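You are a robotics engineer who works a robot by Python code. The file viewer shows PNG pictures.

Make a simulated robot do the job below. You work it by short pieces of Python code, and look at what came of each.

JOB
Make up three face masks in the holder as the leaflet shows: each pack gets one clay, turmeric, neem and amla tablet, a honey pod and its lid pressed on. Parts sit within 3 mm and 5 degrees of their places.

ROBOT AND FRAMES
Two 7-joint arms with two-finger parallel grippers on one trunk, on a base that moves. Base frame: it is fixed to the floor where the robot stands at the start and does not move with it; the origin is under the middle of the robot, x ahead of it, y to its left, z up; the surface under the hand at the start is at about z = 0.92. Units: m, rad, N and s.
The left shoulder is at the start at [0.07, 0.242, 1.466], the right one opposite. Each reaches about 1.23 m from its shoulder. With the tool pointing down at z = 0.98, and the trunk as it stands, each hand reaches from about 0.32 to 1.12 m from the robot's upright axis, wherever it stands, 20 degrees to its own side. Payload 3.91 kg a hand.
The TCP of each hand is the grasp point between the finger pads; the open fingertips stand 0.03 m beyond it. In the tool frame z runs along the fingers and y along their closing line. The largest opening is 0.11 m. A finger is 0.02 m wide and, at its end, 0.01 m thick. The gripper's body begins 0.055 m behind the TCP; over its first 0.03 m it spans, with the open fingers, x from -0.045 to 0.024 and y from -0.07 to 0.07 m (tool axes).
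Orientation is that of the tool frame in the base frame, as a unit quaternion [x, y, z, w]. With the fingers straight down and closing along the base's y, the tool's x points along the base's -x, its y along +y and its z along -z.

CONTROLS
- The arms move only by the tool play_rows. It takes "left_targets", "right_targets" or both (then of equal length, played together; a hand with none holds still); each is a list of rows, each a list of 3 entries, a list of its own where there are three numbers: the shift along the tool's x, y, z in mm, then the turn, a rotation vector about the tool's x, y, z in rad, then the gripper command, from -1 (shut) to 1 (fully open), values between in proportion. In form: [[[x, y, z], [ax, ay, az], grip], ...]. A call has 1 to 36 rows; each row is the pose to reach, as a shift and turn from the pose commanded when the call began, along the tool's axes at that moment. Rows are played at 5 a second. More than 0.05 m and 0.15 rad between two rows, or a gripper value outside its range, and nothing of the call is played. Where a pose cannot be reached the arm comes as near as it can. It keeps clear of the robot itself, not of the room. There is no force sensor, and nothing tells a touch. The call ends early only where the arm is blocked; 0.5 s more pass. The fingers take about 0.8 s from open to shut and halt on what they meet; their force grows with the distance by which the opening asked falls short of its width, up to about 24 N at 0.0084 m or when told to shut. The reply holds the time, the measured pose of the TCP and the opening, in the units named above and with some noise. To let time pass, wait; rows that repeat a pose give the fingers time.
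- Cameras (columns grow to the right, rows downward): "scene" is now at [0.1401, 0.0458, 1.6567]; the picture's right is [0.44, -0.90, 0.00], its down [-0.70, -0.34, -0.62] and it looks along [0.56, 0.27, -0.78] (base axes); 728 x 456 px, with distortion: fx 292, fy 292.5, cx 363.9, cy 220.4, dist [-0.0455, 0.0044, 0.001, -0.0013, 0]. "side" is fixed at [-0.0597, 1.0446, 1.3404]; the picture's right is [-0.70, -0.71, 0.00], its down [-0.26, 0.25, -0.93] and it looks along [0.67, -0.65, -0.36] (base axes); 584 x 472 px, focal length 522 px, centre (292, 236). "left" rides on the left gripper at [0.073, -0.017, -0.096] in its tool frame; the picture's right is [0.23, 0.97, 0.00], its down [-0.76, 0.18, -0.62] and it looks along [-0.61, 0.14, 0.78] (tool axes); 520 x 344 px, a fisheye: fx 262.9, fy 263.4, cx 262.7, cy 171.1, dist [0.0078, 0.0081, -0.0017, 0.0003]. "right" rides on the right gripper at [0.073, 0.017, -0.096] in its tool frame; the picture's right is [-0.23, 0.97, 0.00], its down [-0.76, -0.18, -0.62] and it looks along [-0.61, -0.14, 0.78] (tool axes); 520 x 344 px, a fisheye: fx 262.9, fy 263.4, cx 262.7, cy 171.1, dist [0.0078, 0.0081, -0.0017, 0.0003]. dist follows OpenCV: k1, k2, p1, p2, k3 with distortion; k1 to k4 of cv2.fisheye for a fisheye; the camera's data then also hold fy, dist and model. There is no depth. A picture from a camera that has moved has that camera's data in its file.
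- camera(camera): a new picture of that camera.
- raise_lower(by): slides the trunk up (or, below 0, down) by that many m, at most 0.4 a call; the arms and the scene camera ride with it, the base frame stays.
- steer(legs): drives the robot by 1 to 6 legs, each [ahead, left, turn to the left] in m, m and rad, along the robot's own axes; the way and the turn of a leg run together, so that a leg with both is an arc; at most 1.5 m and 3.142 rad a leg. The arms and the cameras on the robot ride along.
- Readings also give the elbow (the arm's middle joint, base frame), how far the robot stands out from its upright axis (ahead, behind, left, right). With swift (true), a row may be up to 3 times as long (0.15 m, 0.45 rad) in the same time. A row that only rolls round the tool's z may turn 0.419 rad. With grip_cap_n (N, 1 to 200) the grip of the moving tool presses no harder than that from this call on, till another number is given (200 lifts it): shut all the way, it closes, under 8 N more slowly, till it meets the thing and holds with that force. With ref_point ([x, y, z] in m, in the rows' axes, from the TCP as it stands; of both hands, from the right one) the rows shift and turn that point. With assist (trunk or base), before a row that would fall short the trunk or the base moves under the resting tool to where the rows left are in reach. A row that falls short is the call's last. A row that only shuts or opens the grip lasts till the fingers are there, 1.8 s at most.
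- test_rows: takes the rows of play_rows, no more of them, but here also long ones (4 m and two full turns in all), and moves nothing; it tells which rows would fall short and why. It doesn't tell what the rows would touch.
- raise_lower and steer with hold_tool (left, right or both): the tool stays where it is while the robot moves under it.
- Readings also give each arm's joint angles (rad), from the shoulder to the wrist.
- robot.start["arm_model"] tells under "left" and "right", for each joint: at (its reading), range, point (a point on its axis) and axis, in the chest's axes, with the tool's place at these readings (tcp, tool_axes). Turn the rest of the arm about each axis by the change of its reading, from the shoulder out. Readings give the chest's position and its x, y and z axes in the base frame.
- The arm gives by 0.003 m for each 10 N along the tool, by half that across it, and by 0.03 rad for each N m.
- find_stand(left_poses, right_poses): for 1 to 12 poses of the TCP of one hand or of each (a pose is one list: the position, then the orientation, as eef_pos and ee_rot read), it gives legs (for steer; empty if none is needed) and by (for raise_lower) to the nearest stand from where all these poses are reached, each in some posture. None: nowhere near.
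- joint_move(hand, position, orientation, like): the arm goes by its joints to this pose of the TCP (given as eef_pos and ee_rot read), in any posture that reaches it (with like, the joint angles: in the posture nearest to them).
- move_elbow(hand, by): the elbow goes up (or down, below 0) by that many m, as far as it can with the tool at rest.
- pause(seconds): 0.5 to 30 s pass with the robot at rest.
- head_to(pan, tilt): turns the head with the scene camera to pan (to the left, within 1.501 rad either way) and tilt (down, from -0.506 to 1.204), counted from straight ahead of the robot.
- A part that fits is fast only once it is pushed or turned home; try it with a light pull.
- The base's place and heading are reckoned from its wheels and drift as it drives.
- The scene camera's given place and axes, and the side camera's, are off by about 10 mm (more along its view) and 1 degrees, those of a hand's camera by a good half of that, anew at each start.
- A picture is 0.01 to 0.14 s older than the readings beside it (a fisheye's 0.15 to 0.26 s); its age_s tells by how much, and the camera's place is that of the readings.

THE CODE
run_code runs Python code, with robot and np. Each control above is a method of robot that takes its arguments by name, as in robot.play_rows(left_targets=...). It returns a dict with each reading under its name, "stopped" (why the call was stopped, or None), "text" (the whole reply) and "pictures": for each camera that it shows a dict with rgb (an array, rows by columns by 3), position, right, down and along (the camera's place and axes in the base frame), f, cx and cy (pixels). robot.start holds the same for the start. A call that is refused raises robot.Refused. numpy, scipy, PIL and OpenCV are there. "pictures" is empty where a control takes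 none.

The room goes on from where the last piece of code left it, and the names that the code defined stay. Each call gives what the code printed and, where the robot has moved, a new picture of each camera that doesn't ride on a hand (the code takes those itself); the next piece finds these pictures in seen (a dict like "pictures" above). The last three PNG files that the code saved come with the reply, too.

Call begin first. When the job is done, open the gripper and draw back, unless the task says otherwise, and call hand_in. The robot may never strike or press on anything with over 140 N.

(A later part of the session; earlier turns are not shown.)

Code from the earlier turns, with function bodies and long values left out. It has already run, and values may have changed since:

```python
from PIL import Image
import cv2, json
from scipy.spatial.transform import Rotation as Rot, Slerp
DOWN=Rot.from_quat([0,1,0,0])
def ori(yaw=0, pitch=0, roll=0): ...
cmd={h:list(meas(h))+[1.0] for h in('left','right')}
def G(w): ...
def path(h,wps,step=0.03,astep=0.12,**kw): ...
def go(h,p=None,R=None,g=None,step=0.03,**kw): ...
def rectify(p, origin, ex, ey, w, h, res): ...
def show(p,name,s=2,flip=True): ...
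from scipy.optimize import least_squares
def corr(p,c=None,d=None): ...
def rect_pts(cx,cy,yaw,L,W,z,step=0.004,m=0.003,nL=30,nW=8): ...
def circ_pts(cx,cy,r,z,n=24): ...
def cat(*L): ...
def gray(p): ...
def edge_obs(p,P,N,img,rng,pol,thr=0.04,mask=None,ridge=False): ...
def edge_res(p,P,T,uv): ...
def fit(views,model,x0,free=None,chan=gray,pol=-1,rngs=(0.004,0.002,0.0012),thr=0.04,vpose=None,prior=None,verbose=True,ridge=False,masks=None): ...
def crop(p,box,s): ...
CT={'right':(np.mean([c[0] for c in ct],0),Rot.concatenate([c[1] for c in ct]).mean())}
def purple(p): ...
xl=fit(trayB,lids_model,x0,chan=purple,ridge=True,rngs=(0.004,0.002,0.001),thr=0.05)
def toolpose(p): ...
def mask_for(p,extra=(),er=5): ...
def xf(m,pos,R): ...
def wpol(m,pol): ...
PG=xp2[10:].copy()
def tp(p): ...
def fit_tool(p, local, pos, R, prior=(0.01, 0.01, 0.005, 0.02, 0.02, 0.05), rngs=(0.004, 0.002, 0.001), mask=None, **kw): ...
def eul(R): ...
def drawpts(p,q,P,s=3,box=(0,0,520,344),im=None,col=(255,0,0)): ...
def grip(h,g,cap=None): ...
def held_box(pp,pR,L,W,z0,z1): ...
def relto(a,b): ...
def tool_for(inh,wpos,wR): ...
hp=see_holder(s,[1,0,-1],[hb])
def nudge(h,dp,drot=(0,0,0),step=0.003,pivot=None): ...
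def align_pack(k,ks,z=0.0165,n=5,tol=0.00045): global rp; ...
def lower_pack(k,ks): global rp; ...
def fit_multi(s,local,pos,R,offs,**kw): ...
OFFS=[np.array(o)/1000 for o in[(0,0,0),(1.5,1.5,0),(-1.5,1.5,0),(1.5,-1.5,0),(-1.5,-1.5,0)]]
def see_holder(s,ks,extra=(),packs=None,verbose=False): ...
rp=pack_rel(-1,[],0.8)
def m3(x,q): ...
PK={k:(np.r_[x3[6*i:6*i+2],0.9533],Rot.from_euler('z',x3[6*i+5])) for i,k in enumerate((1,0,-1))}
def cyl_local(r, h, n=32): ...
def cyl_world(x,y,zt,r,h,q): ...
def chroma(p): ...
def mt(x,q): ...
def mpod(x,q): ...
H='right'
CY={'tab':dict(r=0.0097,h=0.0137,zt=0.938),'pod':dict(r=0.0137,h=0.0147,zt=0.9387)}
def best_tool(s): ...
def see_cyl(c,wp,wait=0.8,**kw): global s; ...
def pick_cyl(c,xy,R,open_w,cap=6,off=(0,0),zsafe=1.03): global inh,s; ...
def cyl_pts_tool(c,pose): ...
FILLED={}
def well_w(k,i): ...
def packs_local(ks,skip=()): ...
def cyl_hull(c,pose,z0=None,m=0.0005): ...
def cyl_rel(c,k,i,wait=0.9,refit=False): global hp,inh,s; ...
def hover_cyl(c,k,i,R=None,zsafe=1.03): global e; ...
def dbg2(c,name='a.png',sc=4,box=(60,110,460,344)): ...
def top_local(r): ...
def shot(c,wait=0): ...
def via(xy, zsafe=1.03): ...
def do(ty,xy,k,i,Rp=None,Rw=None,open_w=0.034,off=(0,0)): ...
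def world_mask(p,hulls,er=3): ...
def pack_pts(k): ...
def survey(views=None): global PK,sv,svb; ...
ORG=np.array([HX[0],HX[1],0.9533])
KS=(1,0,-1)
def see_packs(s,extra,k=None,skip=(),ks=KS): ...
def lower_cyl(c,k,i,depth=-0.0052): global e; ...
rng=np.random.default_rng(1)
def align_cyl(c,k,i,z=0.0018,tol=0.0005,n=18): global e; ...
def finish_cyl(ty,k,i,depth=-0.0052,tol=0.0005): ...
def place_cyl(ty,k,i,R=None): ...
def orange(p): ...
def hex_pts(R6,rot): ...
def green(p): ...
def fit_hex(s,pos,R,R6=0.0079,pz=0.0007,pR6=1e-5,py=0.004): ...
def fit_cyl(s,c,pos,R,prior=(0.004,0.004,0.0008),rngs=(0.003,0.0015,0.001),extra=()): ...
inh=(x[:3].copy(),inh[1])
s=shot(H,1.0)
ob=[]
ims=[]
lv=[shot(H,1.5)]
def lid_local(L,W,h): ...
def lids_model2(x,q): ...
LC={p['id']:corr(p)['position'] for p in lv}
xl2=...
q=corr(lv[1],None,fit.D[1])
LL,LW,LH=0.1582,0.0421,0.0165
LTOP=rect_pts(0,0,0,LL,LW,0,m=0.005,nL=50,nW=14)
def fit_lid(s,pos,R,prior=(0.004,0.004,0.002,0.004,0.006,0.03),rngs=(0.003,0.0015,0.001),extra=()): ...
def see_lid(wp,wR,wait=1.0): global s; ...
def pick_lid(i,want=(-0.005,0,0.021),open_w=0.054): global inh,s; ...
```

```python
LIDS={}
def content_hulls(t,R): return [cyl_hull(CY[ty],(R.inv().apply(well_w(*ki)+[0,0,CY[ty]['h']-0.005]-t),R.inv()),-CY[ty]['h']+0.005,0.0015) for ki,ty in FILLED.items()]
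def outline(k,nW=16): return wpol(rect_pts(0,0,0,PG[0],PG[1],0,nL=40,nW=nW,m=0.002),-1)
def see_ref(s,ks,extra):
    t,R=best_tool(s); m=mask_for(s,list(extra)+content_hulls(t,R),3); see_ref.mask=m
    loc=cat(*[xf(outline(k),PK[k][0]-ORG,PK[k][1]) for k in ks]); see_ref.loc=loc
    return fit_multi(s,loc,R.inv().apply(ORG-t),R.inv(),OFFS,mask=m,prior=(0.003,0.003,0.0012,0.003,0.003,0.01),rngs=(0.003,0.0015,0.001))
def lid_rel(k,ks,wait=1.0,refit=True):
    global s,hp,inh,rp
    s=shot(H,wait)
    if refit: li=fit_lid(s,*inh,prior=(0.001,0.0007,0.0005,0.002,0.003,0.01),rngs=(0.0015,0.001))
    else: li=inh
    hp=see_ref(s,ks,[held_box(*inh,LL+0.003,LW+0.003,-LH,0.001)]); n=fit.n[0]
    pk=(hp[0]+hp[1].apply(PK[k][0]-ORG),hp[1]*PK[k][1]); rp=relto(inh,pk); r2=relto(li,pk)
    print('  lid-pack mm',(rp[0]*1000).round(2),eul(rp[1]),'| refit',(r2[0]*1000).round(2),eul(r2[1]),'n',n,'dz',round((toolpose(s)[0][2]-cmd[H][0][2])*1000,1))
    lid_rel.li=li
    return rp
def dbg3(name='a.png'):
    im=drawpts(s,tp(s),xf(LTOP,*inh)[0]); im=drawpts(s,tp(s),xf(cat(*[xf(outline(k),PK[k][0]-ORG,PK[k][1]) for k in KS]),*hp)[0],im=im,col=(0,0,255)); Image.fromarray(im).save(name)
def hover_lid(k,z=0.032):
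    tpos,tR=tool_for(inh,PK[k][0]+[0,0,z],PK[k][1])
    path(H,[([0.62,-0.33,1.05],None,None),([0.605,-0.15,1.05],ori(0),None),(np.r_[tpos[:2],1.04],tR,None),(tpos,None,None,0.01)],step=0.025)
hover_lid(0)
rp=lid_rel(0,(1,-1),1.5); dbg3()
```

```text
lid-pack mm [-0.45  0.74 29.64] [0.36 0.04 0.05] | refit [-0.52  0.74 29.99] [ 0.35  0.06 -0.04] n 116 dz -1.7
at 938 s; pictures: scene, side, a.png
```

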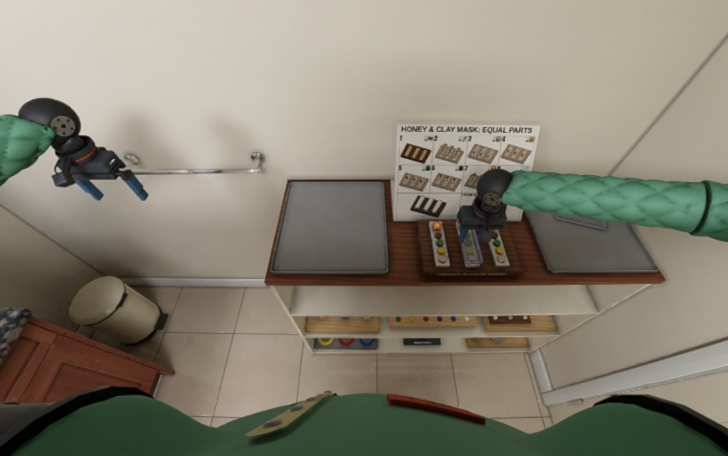

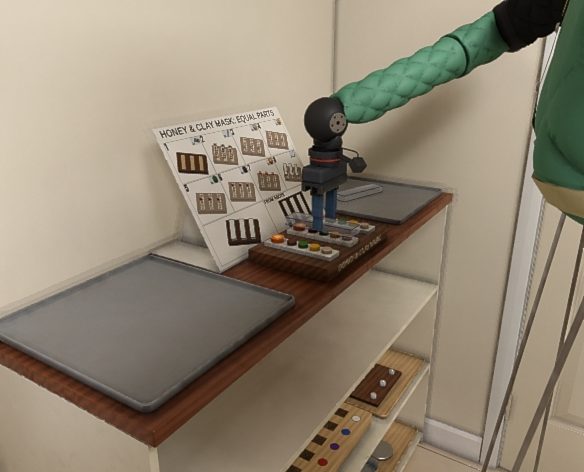

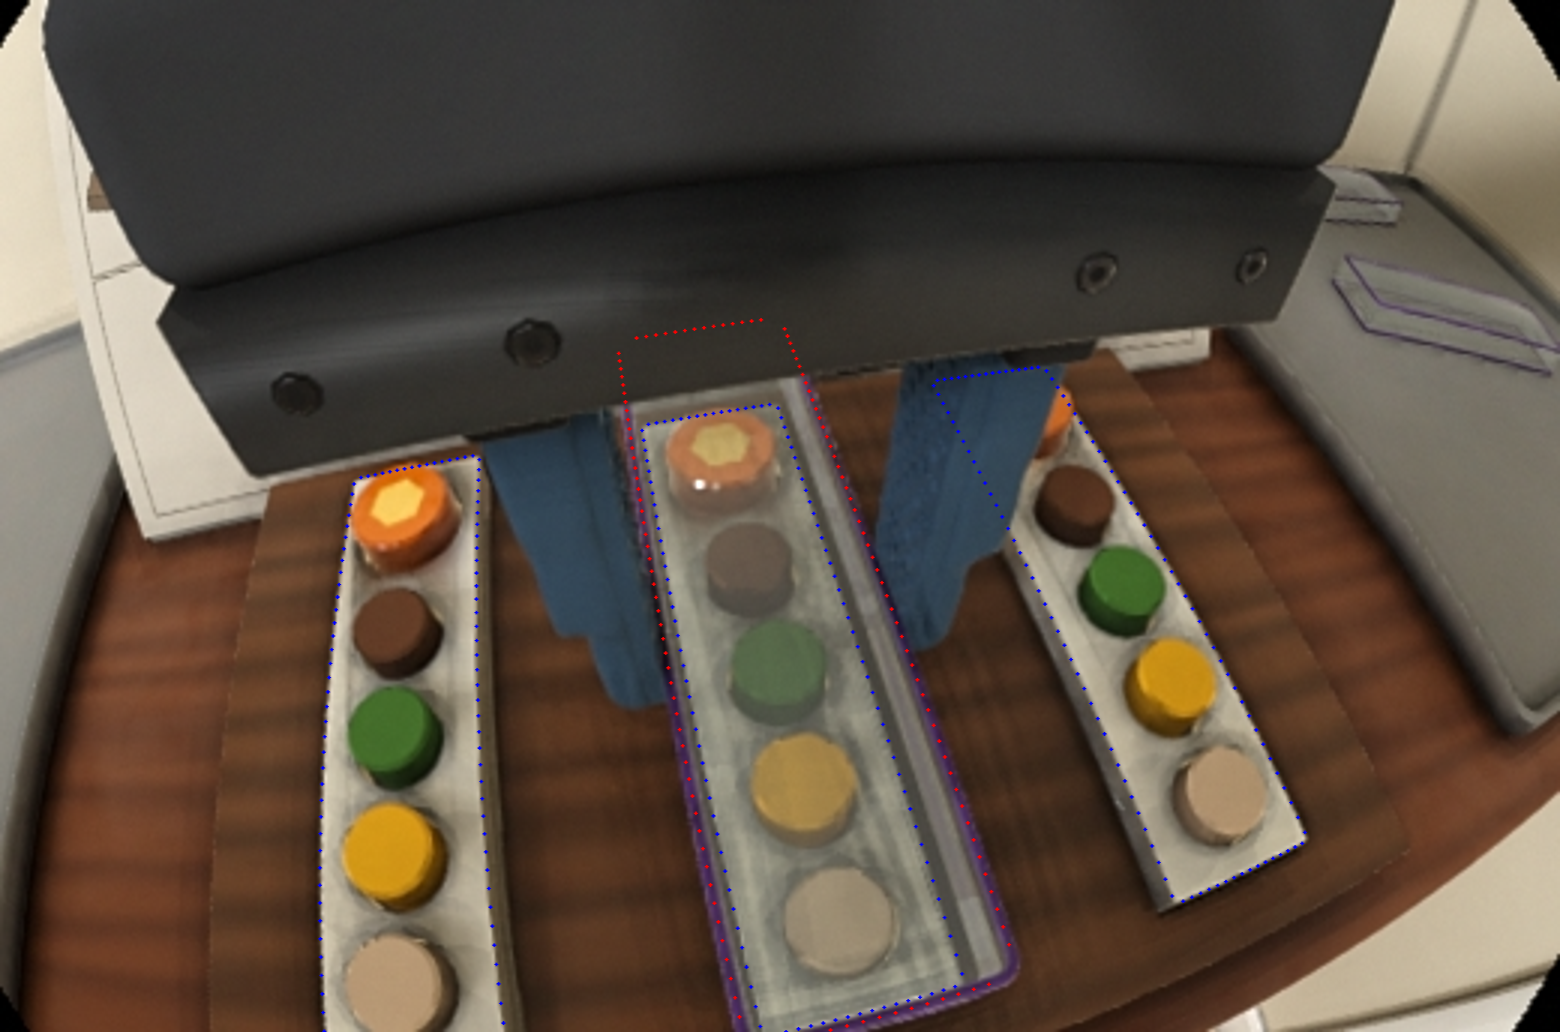

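```python
def lid_err(rp):
    rv=rp[1].as_rotvec(); b=rp[0]+rp[1].apply([0,0,-LH]); return b,rv
def align_lid(k,ks,z=0.0195,tol=0.0003,n=22):
    acc=np.zeros(3)
    for j in range(n):
        b,rv=lid_err(rp); t=tol*(1+0.03*j)
        if abs(b[0])<t and abs(b[1])+abs(rv[2])*0.078<t*1.3 and rp[0][2]<z+0.0015 and np.degrees(np.abs(rv[:2]).max())<0.45: return True
        assert np.linalg.norm(b[:2])<0.004
        g=0.8 if j==0 else 0.5; dr=-rv*np.array([0.4,0.4,0.6])
        if j>=3: new=rng.normal(0,0.0012,3)*[1,1,0.3]; dr=dr+new-acc; acc=new
        nudge(H,[-b[0]*g,-b[1]*g,(z-rp[0][2])*(0.9 if j==0 else 0.4)],dr); lid_rel(k,ks)
    return False
print(align_lid(0,(1,-1))); dbg3()
```

```text
lid-pack mm [ 0.19 -0.41 20.45] [0.33 0.04 0.03] | refit [ 0.11 -0.42 20.83] [ 0.32  0.06 -0.07] n 115 dz -1.0
True
at 940 s; pictures: scene, side, a.png
```

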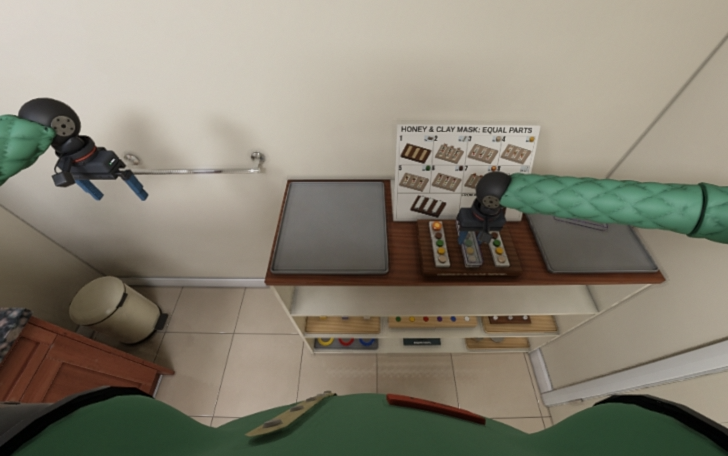

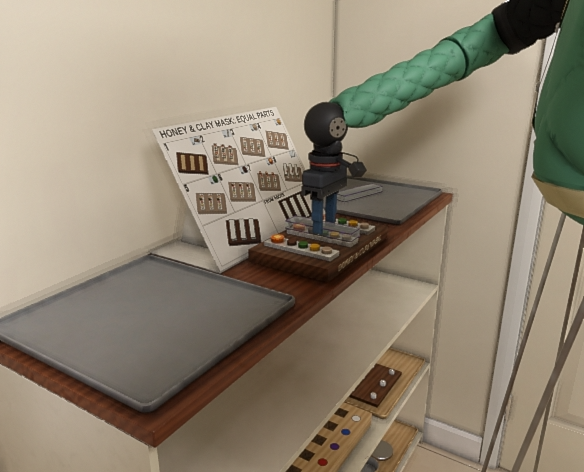

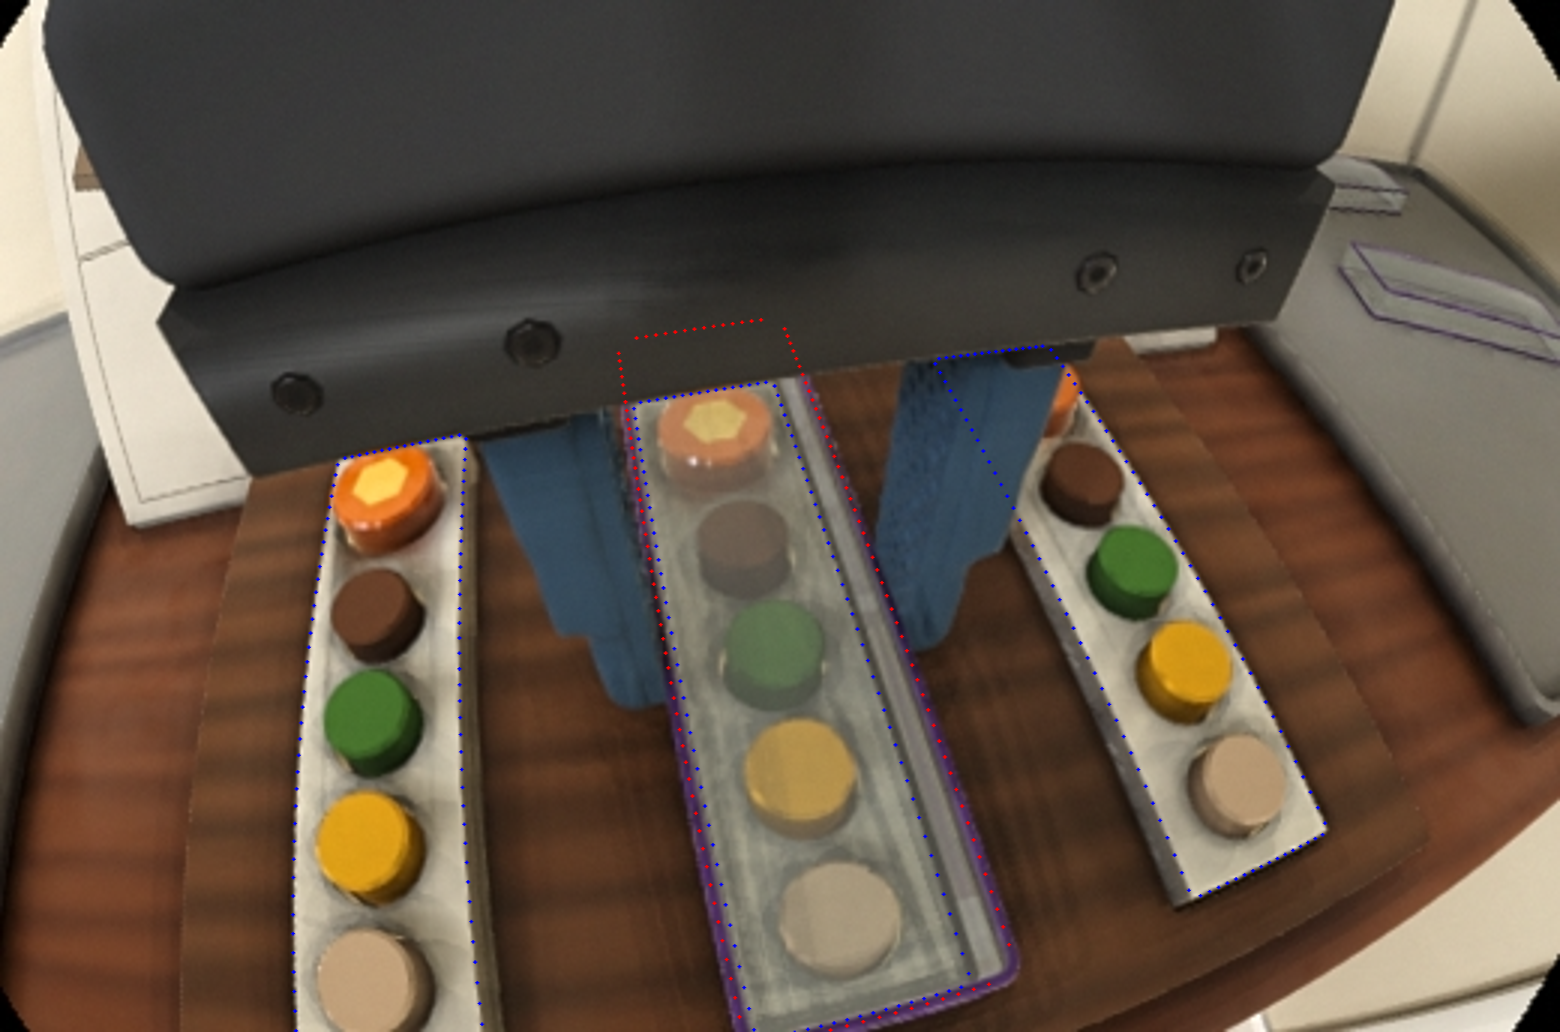

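```python
def step_down(k,ks,n,dz=-0.0013,stop=0.002,zrim=0.0165):
    exp=rp[0][2]
    for j in range(n):
        b,rv=lid_err(rp); g=0.5 if rp[0][2]>zrim+0.0005 else 0; exp+=dz
        nudge(H,[-b[0]*g,-b[1]*g,dz]); lid_rel(k,ks)
        if rp[0][2]-exp>stop: break
    return rp[0][2]-exp
print(step_down(0,(1,-1),9))
```

```text
lid-pack mm [-0.7  -0.46 19.39] [0.38 0.06 0.03] | refit [-0.78 -0.48 19.76] [ 0.37  0.08 -0.07] n 115 dz -2.1
  lid-pack mm [ 0.32 -0.52 18.28] [0.36 0.05 0.04] | refit [ 0.27 -0.53 18.66] [ 0.36  0.07 -0.05] n 110 dz -1.5
  lid-pack mm [-0.57 -0.56 17.2 ] [0.39 0.06 0.04] | refit [-0.63 -0.59 17.6 ] [ 0.38  0.08 -0.05] n 109 dz -2.3
  lid-pack mm [-0.25 -0.1  15.82] [0.4  0.04 0.03] | refit [-0.33 -0.14 16.21] [ 0.4   0.07 -0.09] n 108 dz -1.9
  lid-pack mm [-0.19 -0.07 14.76] [0.37 0.06 0.05] | refit [-0.28 -0.1  15.15] [ 0.36  0.08 -0.05] n 114 dz -0.3
  lid-pack mm [-0.13 -0.15 13.6 ] [0.38 0.06 0.06] | refit [-0.22 -0.18 14.01] [ 0.37  0.08 -0.03] n 108 dz -0.7
  lid-pack mm [ 0.03 -0.26 12.6 ] [0.46 0.04 0.03] | refit [-0.05 -0.29 13.03] [ 0.45  0.06 -0.08] n 110 dz -0.2
  lid-pack mm [-0.29  0.01 12.35] [ 0.13 -0.11  0.02] | refit [-0.38  0.03 12.84] [ 0.12 -0.08 -0.05] n 105 dz 1.0
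0.0023057134263797865
at 952 s; pictures: scene, side
```

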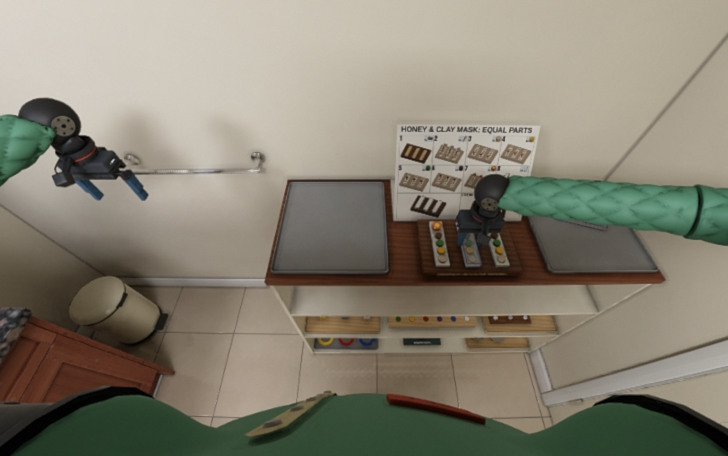

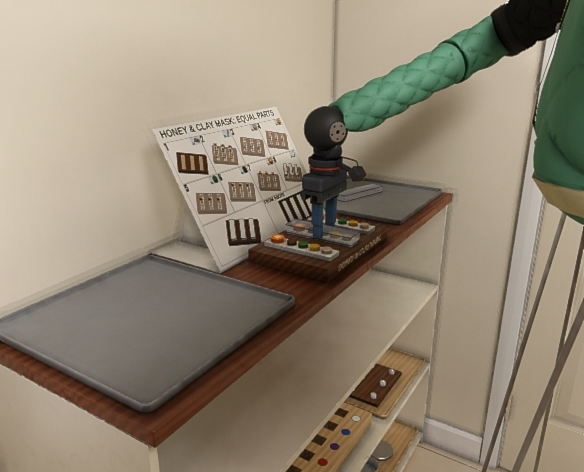

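```python
print(grip(H,-1,20))
print(step_down(0,(1,-1),4,stop=0.01)); dbg3()
```

```text
0.0423
  lid-pack mm [-0.39  0.02 12.27] [ 0.08 -0.13  0.02] | refit [-0.44  0.03 12.71] [ 0.08 -0.09 -0.06] n 100 dz 2.2
  lid-pack mm [-0.25  0.17 12.18] [-0.12 -0.06  0.  ] | refit [-0.31  0.16 12.64] [-0.13 -0.03 -0.08] n 95 dz 2.4
  lid-pack mm [-0.19  0.21 12.08] [-0.17 -0.1   0.01] | refit [-0.26  0.17 12.5 ] [-0.18 -0.08 -0.08] n 93 dz 3.6
  lid-pack mm [-0.12  0.2  12.02] [-0.17 -0.11  0.03] | refit [-0.2   0.17 12.45] [-0.18 -0.09 -0.06] n 91 dz 5.0
0.004870718160607961
at 958 s; pictures: scene, side, a.png
```

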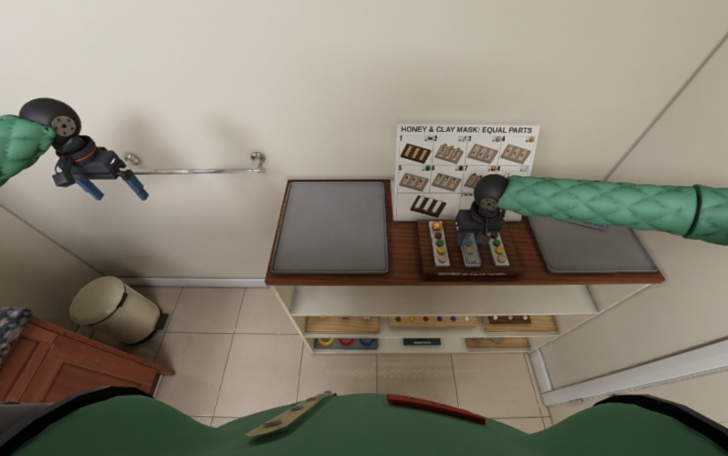

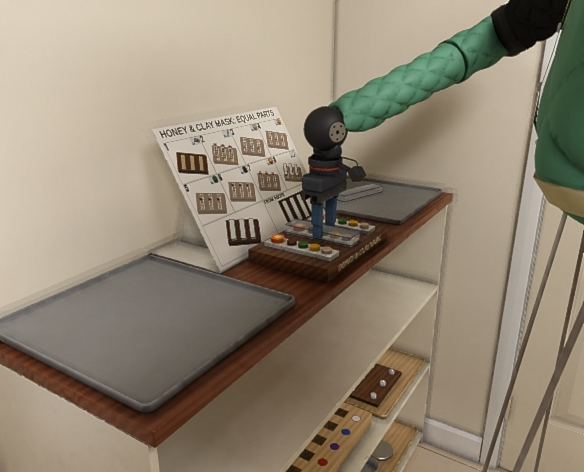

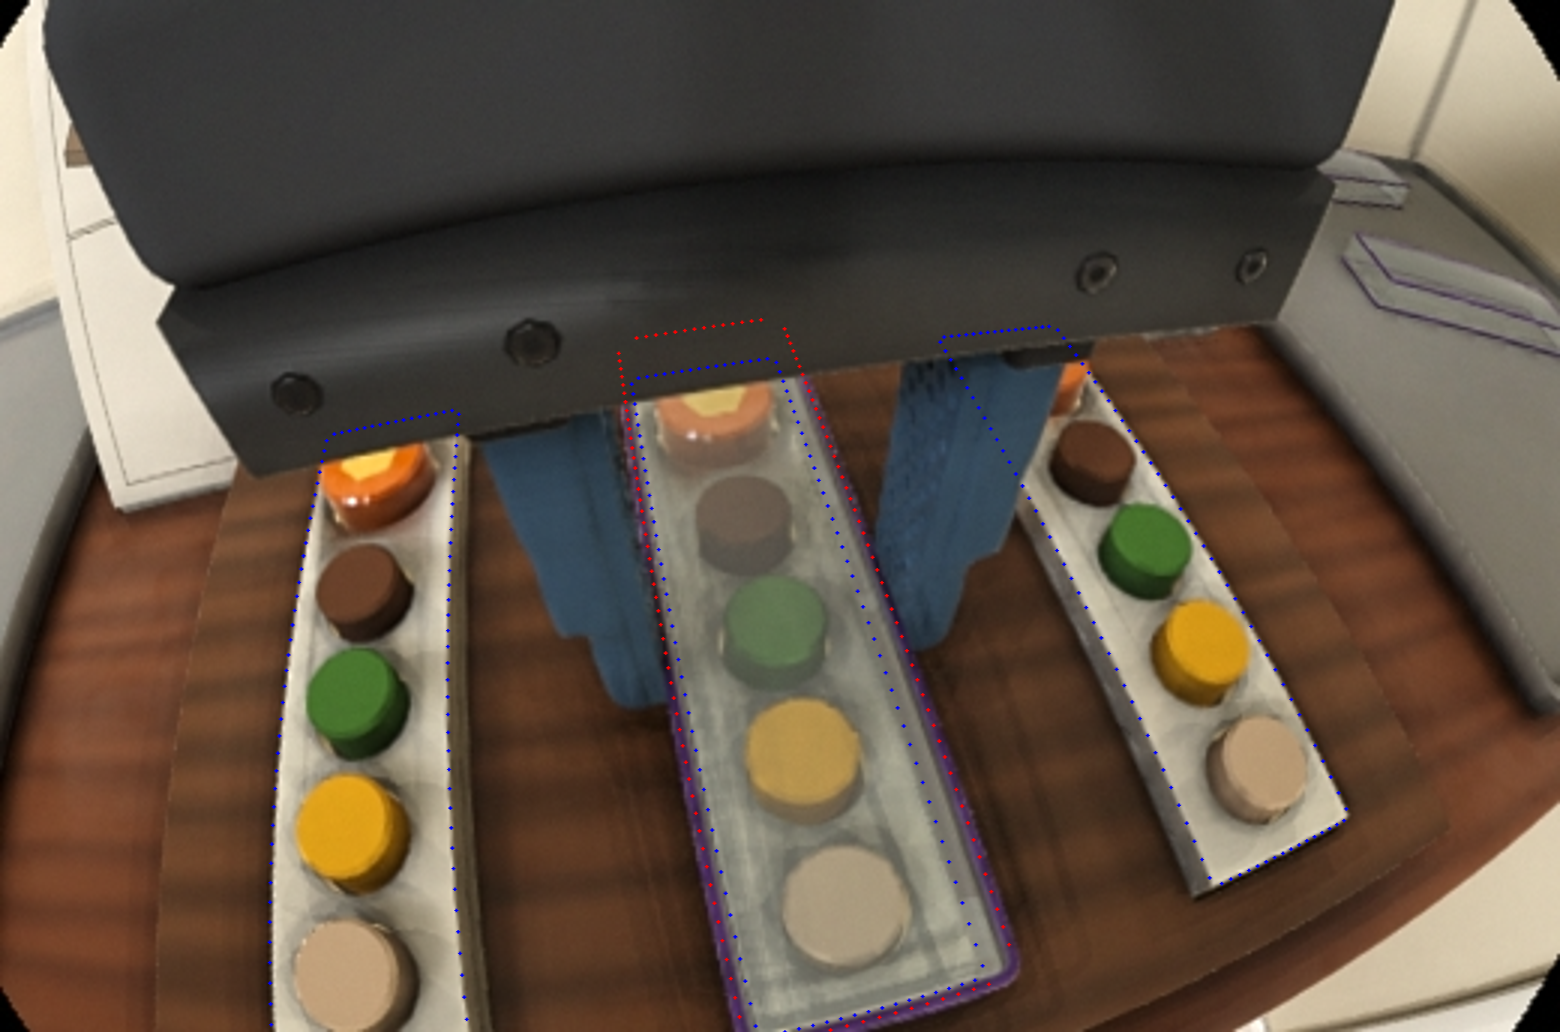

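```python
def contents_shift(a,b):
    box=(slice(343-325,343-165),slice(519-305,519-228))
    A=cv2.cvtColor(a['rgb'],cv2.COLOR_RGB2LAB)[...,2].astype(np.float32); B=cv2.cvtColor(b['rgb'],cv2.COLOR_RGB2LAB)[...,2].astype(np.float32)
    # yellow tablet patch
    out=[]
    for ch,(u,v) in((2,(268,252)),(1,(258,209))):
        A=cv2.cvtColor(a['rgb'],cv2.COLOR_RGB2LAB)[::-1,::-1,ch].astype(np.float32); B=cv2.cvtColor(b['rgb'],cv2.COLOR_RGB2LAB)[::-1,::-1,ch].astype(np.float32)
        cs=[]
        for I in(A,B):
            W=np.abs(I[v-30:v+30,u-25:u+25]-128) if ch==2 else 128-I[v-30:v+30,u-25:u+25]
            W=np.clip(W-0.5*np.percentile(W,90),0,None); W=np.minimum(W,0.3*W.max()); yy,xx=np.mgrid[:60,:50]; cs.append(np.array([(W*xx).sum(),(W*yy).sum()])/W.sum())
        out.append((cs[1]-cs[0]).round(2))
    return out
sp=s
nudge(H,[0,0,0.006],step=0.002); lid_rel(0,(1,-1)); s1=s; print(contents_shift(sp,s))
nudge(H,[0,0,0.002],step=0.001); lid_rel(0,(1,-1)); print(contents_shift(s1,s))
if rp[0][2]<0.0142: nudge(H,[0,0,0.001],step=0.001); lid_rel(0,(1,-1)); print(contents_shift(s1,s))
Image.fromarray(np.hstack([crop(sp,(190,110,350,344),4),crop(s1,(190,110,350,344),4),crop(s,(190,110,350,344),4)])).save('a.png')
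```

```text
lid-pack mm [-0.04  0.15 12.33] [-0.15 -0.02  0.01] | refit [-0.13  0.14 12.79] [-0.16  0.01 -0.08] n 102 dz -0.8
[array([0.01, 0.08]), array([-0.02,  0.16])]
  lid-pack mm [-1.02  0.19 13.23] [-0.21  0.01 -0.01] | refit [-1.07  0.17 13.63] [-0.21  0.04 -0.1 ] n 108 dz -1.7
[array([-0.03,  0.01]), array([-0.09,  0.03])]
  lid-pack mm [-1.04  0.15 14.06] [-0.16  0.07 -0.01] | refit [-1.09  0.15 14.5 ] [-0.17  0.1  -0.09] n 112 dz -1.6
[array([-0.02,  0.03]), array([ 0.07, -0.04])]
at 963 s; pictures: scene, side, a.png
```

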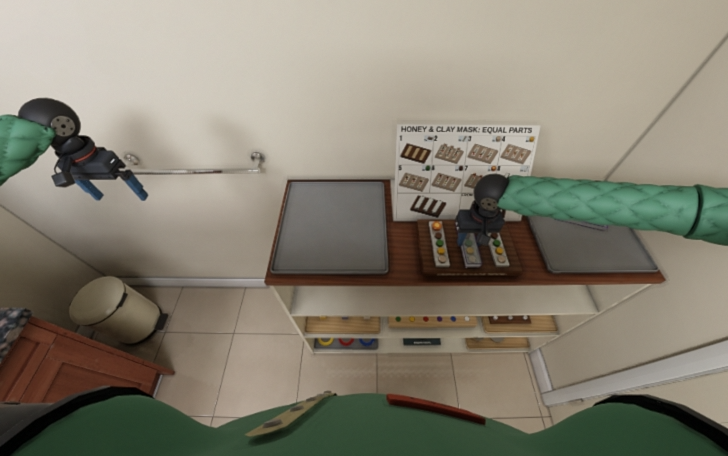

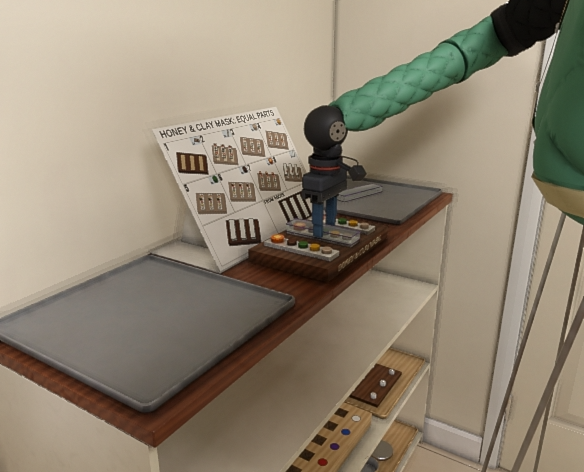

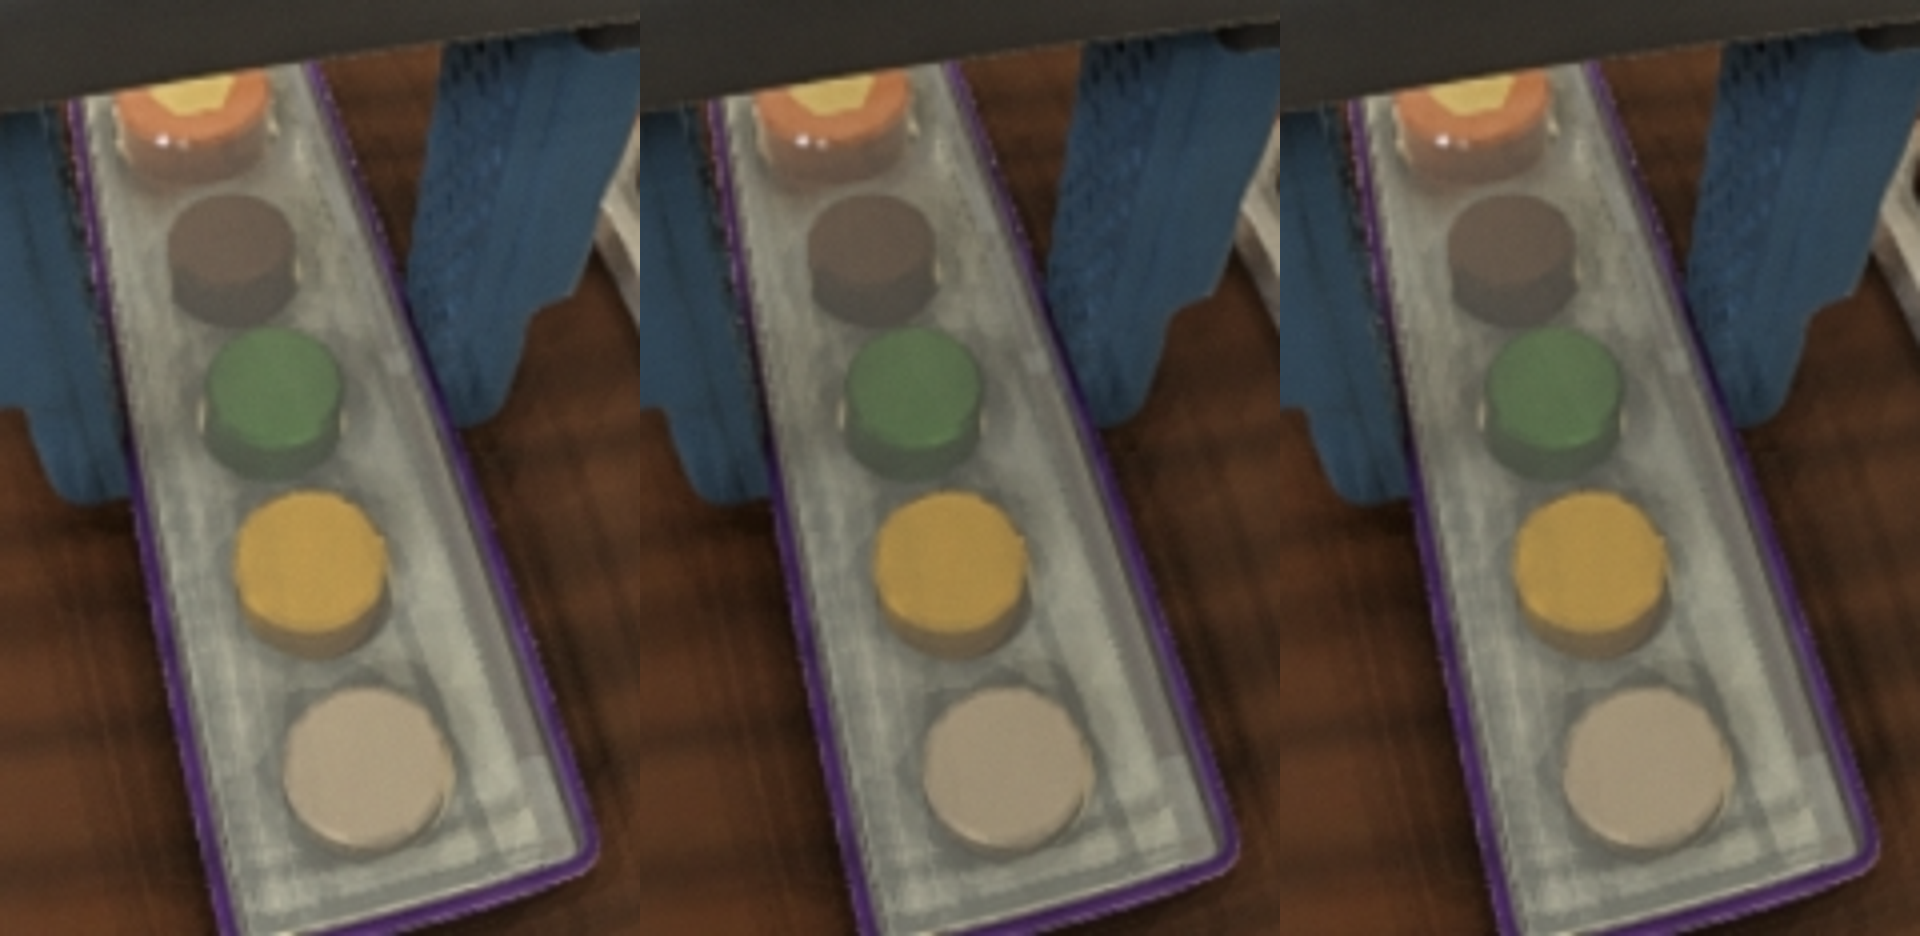

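```python
nudge(H,[0.0006,0,-0.002],step=0.001); lid_rel(0,(1,-1))
nudge(H,[0,0,-0.002],step=0.001); lid_rel(0,(1,-1))
nudge(H,[0,0,0.001]); grip(H,G(0.054)); lid_rel(0,(1,-1),0.6)
LIDS[0]=True
path(H,[(cmd[H][0]+[0,0,0.015],None,None,0.004),(np.r_[cmd[H][0][:2],1.05],None,None,0.015)])
s=shot(H,1.0); show(s,'a.png',3)
```

```text
lid-pack mm [-0.01  0.01 12.48] [0.12 0.1  0.02] | refit [-0.08  0.   12.89] [ 0.12  0.12 -0.06] n 108 dz -1.5
  lid-pack mm [ 0.01  0.04 12.27] [0.09 0.08 0.02] | refit [-0.06  0.03 12.73] [ 0.08  0.11 -0.08] n 103 dz 0.3
  lid-pack mm [ 0.17  0.03 11.34] [0.04 0.09 0.  ] | refit [-0.21  0.09 12.68] [0.02 0.11 0.02] n 98 dz -1.7
at 972 s; pictures: scene, side, a.png
```

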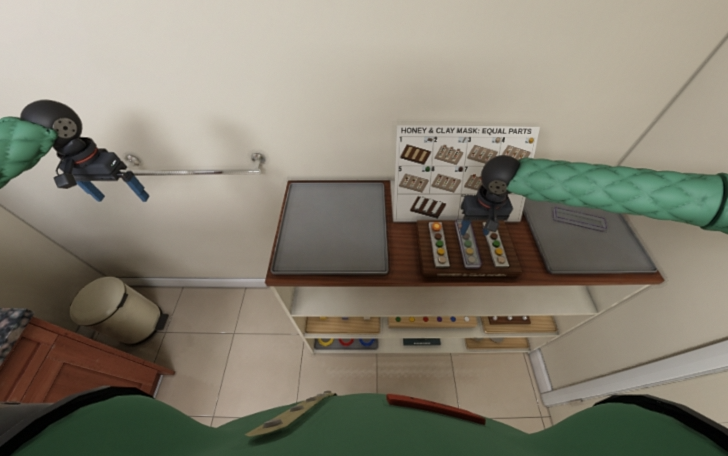

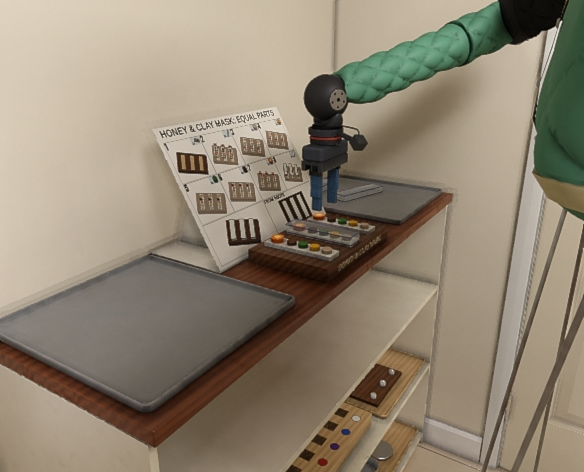

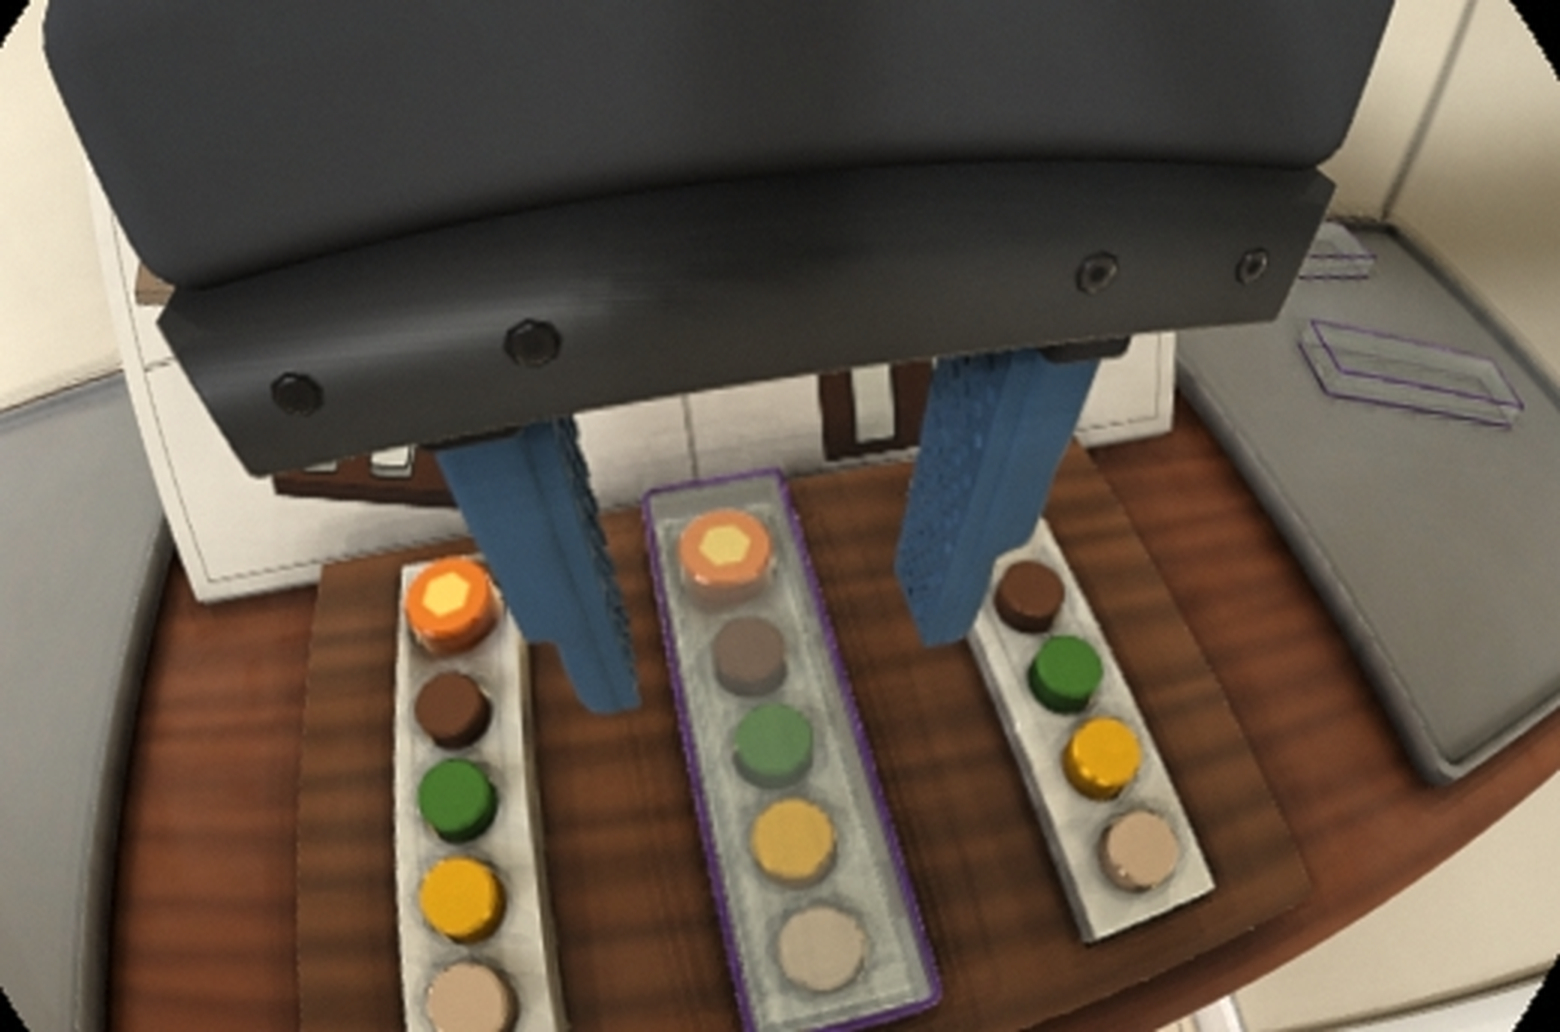

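```python
def fit_groups(s,groups,pos,R,prior,rngs=(0.003,0.0015,0.001)):
    q=tp(s); x=np.r_[pos,0,0,0]; x0=x.copy(); imgs={}
    for g in groups: imgs.setdefault(g['chan'],None)
    for ch in imgs: imgs[ch]=ch(s)
    W=lambda g,x: xf(g['loc'],x[:3],R*Rot.from_rotvec(x[3:]))
    for rg in rngs:
        ob=[]
        for g in groups:
            m=W(g,x); uv,ok,_=edge_obs(q,m[0],m[1],imgs[g['chan']],rg,g.get('pol',0),g.get('thr',0.04),mask=g['mask'],ridge=g.get('ridge',False)); ob.append((uv,ok))
        def f(x):
            out=[]
            for g,(uv,ok) in zip(groups,ob):
                if ok.any(): m=W(g,x); e=edge_res(q,m[0][ok],m[2][ok],uv[ok])/0.4; out.append(np.sign(e)*np.sqrt(np.log1p(e*e))*0.6)
            return np.concatenate(out+[(x-x0)/np.array(prior)])
        x=least_squares(f,x,x_scale=0.001,max_nfev=40).x
    fit.n=[int(o[1].sum()) for o in ob]; fit_groups.cost=np.median(np.abs(f(x)))
    return x[:3],R*Rot.from_rotvec(x[3:])
def far_arc(c,r,cam):
    P,N,T=circ_pts(c[0],c[1],r,c[2],48); ok=((cam-P)*N).sum(1)<0.002; return P[ok],N[ok],T[ok]
def ref_shot(k):
    global REF,s
    tpos,tR=tool_for((np.array([-0.005,0,0.022]),DOWN),PK[k][0]+[0,0,0.021],PK[k][1])
    path(H,[(np.r_[tpos[:2],1.04],tR,G(0.056)),(tpos,None,None,0.01)]); s=shot(H,1.5); t,R=best_tool(s)
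    m=mask_for(s,content_hulls(t,R),3); m0=mask_for(s,(),3)
    # all in the target pack's frame
    pk=fit_multi(s,outline(k),R.inv().apply(PK[k][0]-t),R.inv()*PK[k][1],OFFS,mask=m,prior=(0.003,0.003,0.0007,0.002,0.002,0.01),rngs=(0.003,0.0015,0.001)); print('pack',pk[0]*1000,eul(DOWN*pk[1]),fit.n,fit.e,'world',t+R.apply(pk[0]))
    cam=pk[1].inv().apply(CT[H][0]-pk[0]); REF=[]; q=tp(s)
    for kk in KS:
        rel0=relto(PK[kk],PK[k])
        if kk in LIDS or kk!=k:
            isl=kk in LIDS; base=LTOP if isl else outline(kk)[:3]; dz=0.0127 if isl else 0
            mk=lambda x: xf(base,[x[0],x[1],dz],Rot.from_euler('z',x[2]))
            x=fit([q],lambda x,q: xf(mk(x),*pk),[rel0[0][0],rel0[0][1],rel0[1].as_rotvec()[2]],prior=(0.002,0.002,0.01),chan=purple if isl else gray,ridge=isl,thr=0.05 if isl else 0.04,masks=[m0 if isl else m],rngs=(0.003,0.0015,0.001),verbose=False)
            print(' nb',kk,isl,((x[:2]-rel0[0][:2])*1000).round(2),np.degrees(x[2]).round(2),fit.n,round(fit.e,2))
            REF.append(dict(loc=mk(x),chan=purple if isl else gray,ridge=isl,pol=-1,thr=0.05 if isl else 0.04,kind='rim' if isl else 'out'))
        L=[]
        for i in(1,2,3):
            w0=PK[k][1].inv().apply(well_w(kk,i)-PK[k][0])+[0,0,0.008]; arc=far_arc(w0,0.0097,cam)
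            try: x=fit([q],lambda x,q: xf(xf(arc,[x[0],x[1],0],Rot.identity()),*pk),[0,0],prior=(0.002,0.002),chan=chroma,pol=0,masks=[m0],rngs=(0.0025,0.0012,0.001),verbose=False)
            except Exception: continue
            if fit.n[0]>=16 and fit.e<0.3: L.append(xf(arc,[x[0],x[1],0],Rot.identity()))
        if L: REF.append(dict(loc=cat(*L),chan=chroma,pol=0,thr=0.03,kind='tab'))
        print(' tabs',kk,len(L))
    go(H,np.r_[tpos[:2],1.05],step=0.012)
def see_ref2(s,k):
    t,R=best_tool(s); hb=[held_box(*inh,LL+0.003,LW+0.003,-LH,0.001)]
    masks=dict(rim=mask_for(s,hb,3),out=mask_for(s,hb+content_hulls(t,R),3),tab=mask_for(s,(),3))
    gs=[dict(g,mask=masks[g['kind']]) for g in REF]; best=None
    for o in OFFS:
        r=fit_groups(s,gs,R.inv().apply(PK[k][0]-t)+o,R.inv()*PK[k][1],(0.003,0.003,0.0012,0.003,0.003,0.01)); sc=sum(fit.n)*np.exp(-fit_groups.cost)
        if best is None or sc>best[0]: best=(sc,r,fit.n)
    fit.n=best[2]; return best[1]
def lid_rel(k,ks=None,wait=1.0):
    global s,hp,inh,rp
    s=shot(H,wait); li=fit_lid(s,*inh,prior=(0.001,0.0007,0.0005,0.002,0.003,0.01),rngs=(0.0015,0.001))
    hp=see_ref2(s,k); rp=relto(inh,hp); r2=relto(li,hp)
    print('  lid-pack mm',(rp[0]*1000).round(2),eul(rp[1]),'| refit',(r2[0]*1000).round(2),eul(r2[1]),'n',fit.n,'dz',round((toolpose(s)[0][2]-cmd[H][0][2])*1000,1))
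    return rp
def dbg4(name='a.png'):
    im=drawpts(s,tp(s),xf(LTOP,*inh)[0]); im=drawpts(s,tp(s),xf(cat(outline(0)[:3],*[g['loc'][:3] for g in REF]),*hp)[0],im=im,col=(0,0,255)); Image.fromarray(im).save(name)
ref_shot(1)
path(H,[([0.62,-0.15,1.05],None,None),([0.64,-0.38,1.05],ori(73),None)])
pick_lid(1)
hover_lid(1); lid_rel(1,None,1.5); dbg4()
```

```text
pack [-6.3179 -0.1631 42.3593] [-0.01  0.03 -0.02] [85] 0.13461349154431407 world [0.6105 0.0847 0.9542]
 tabs 1 3
 nb 0 True [ 0.29 -0.78] -0.06 [75] 0.34
 tabs 0 2
 nb -1 False [ 0.44 -1.31] 0.2 [53] 0.11
 tabs -1 2
  lid in tool [-5.32 -2.07 50.71] [ 0.19  0.35 -0.27] n [106] 0.12 world [ 0.7212 -0.4073  0.9401]
  lid in tool [-4.81  0.84 23.39] [ 0.24  0.21 -0.23] n [87] 0.01 world [ 0.7204 -0.4073  0.9404]
  lid in tool [-5.24  0.1  21.45] [ 0.18  0.28 -0.23] n [84] 0.02 world [ 0.7208 -0.4071  0.9406]
  width 0.043
  in hand [-5.65  0.03 21.57] [ 0.19  0.3  -0.06] [56] 0.01 0.043
  lid-pack mm [-0.22  1.31 31.48] [ 0.07 -0.05  0.18] | refit [-0.27  1.35 31.89] [ 0.06 -0.03  0.07] n [79, 84, 51, 58, 48] dz 0.2
at 1002 s; pictures: scene, side, a.png
```

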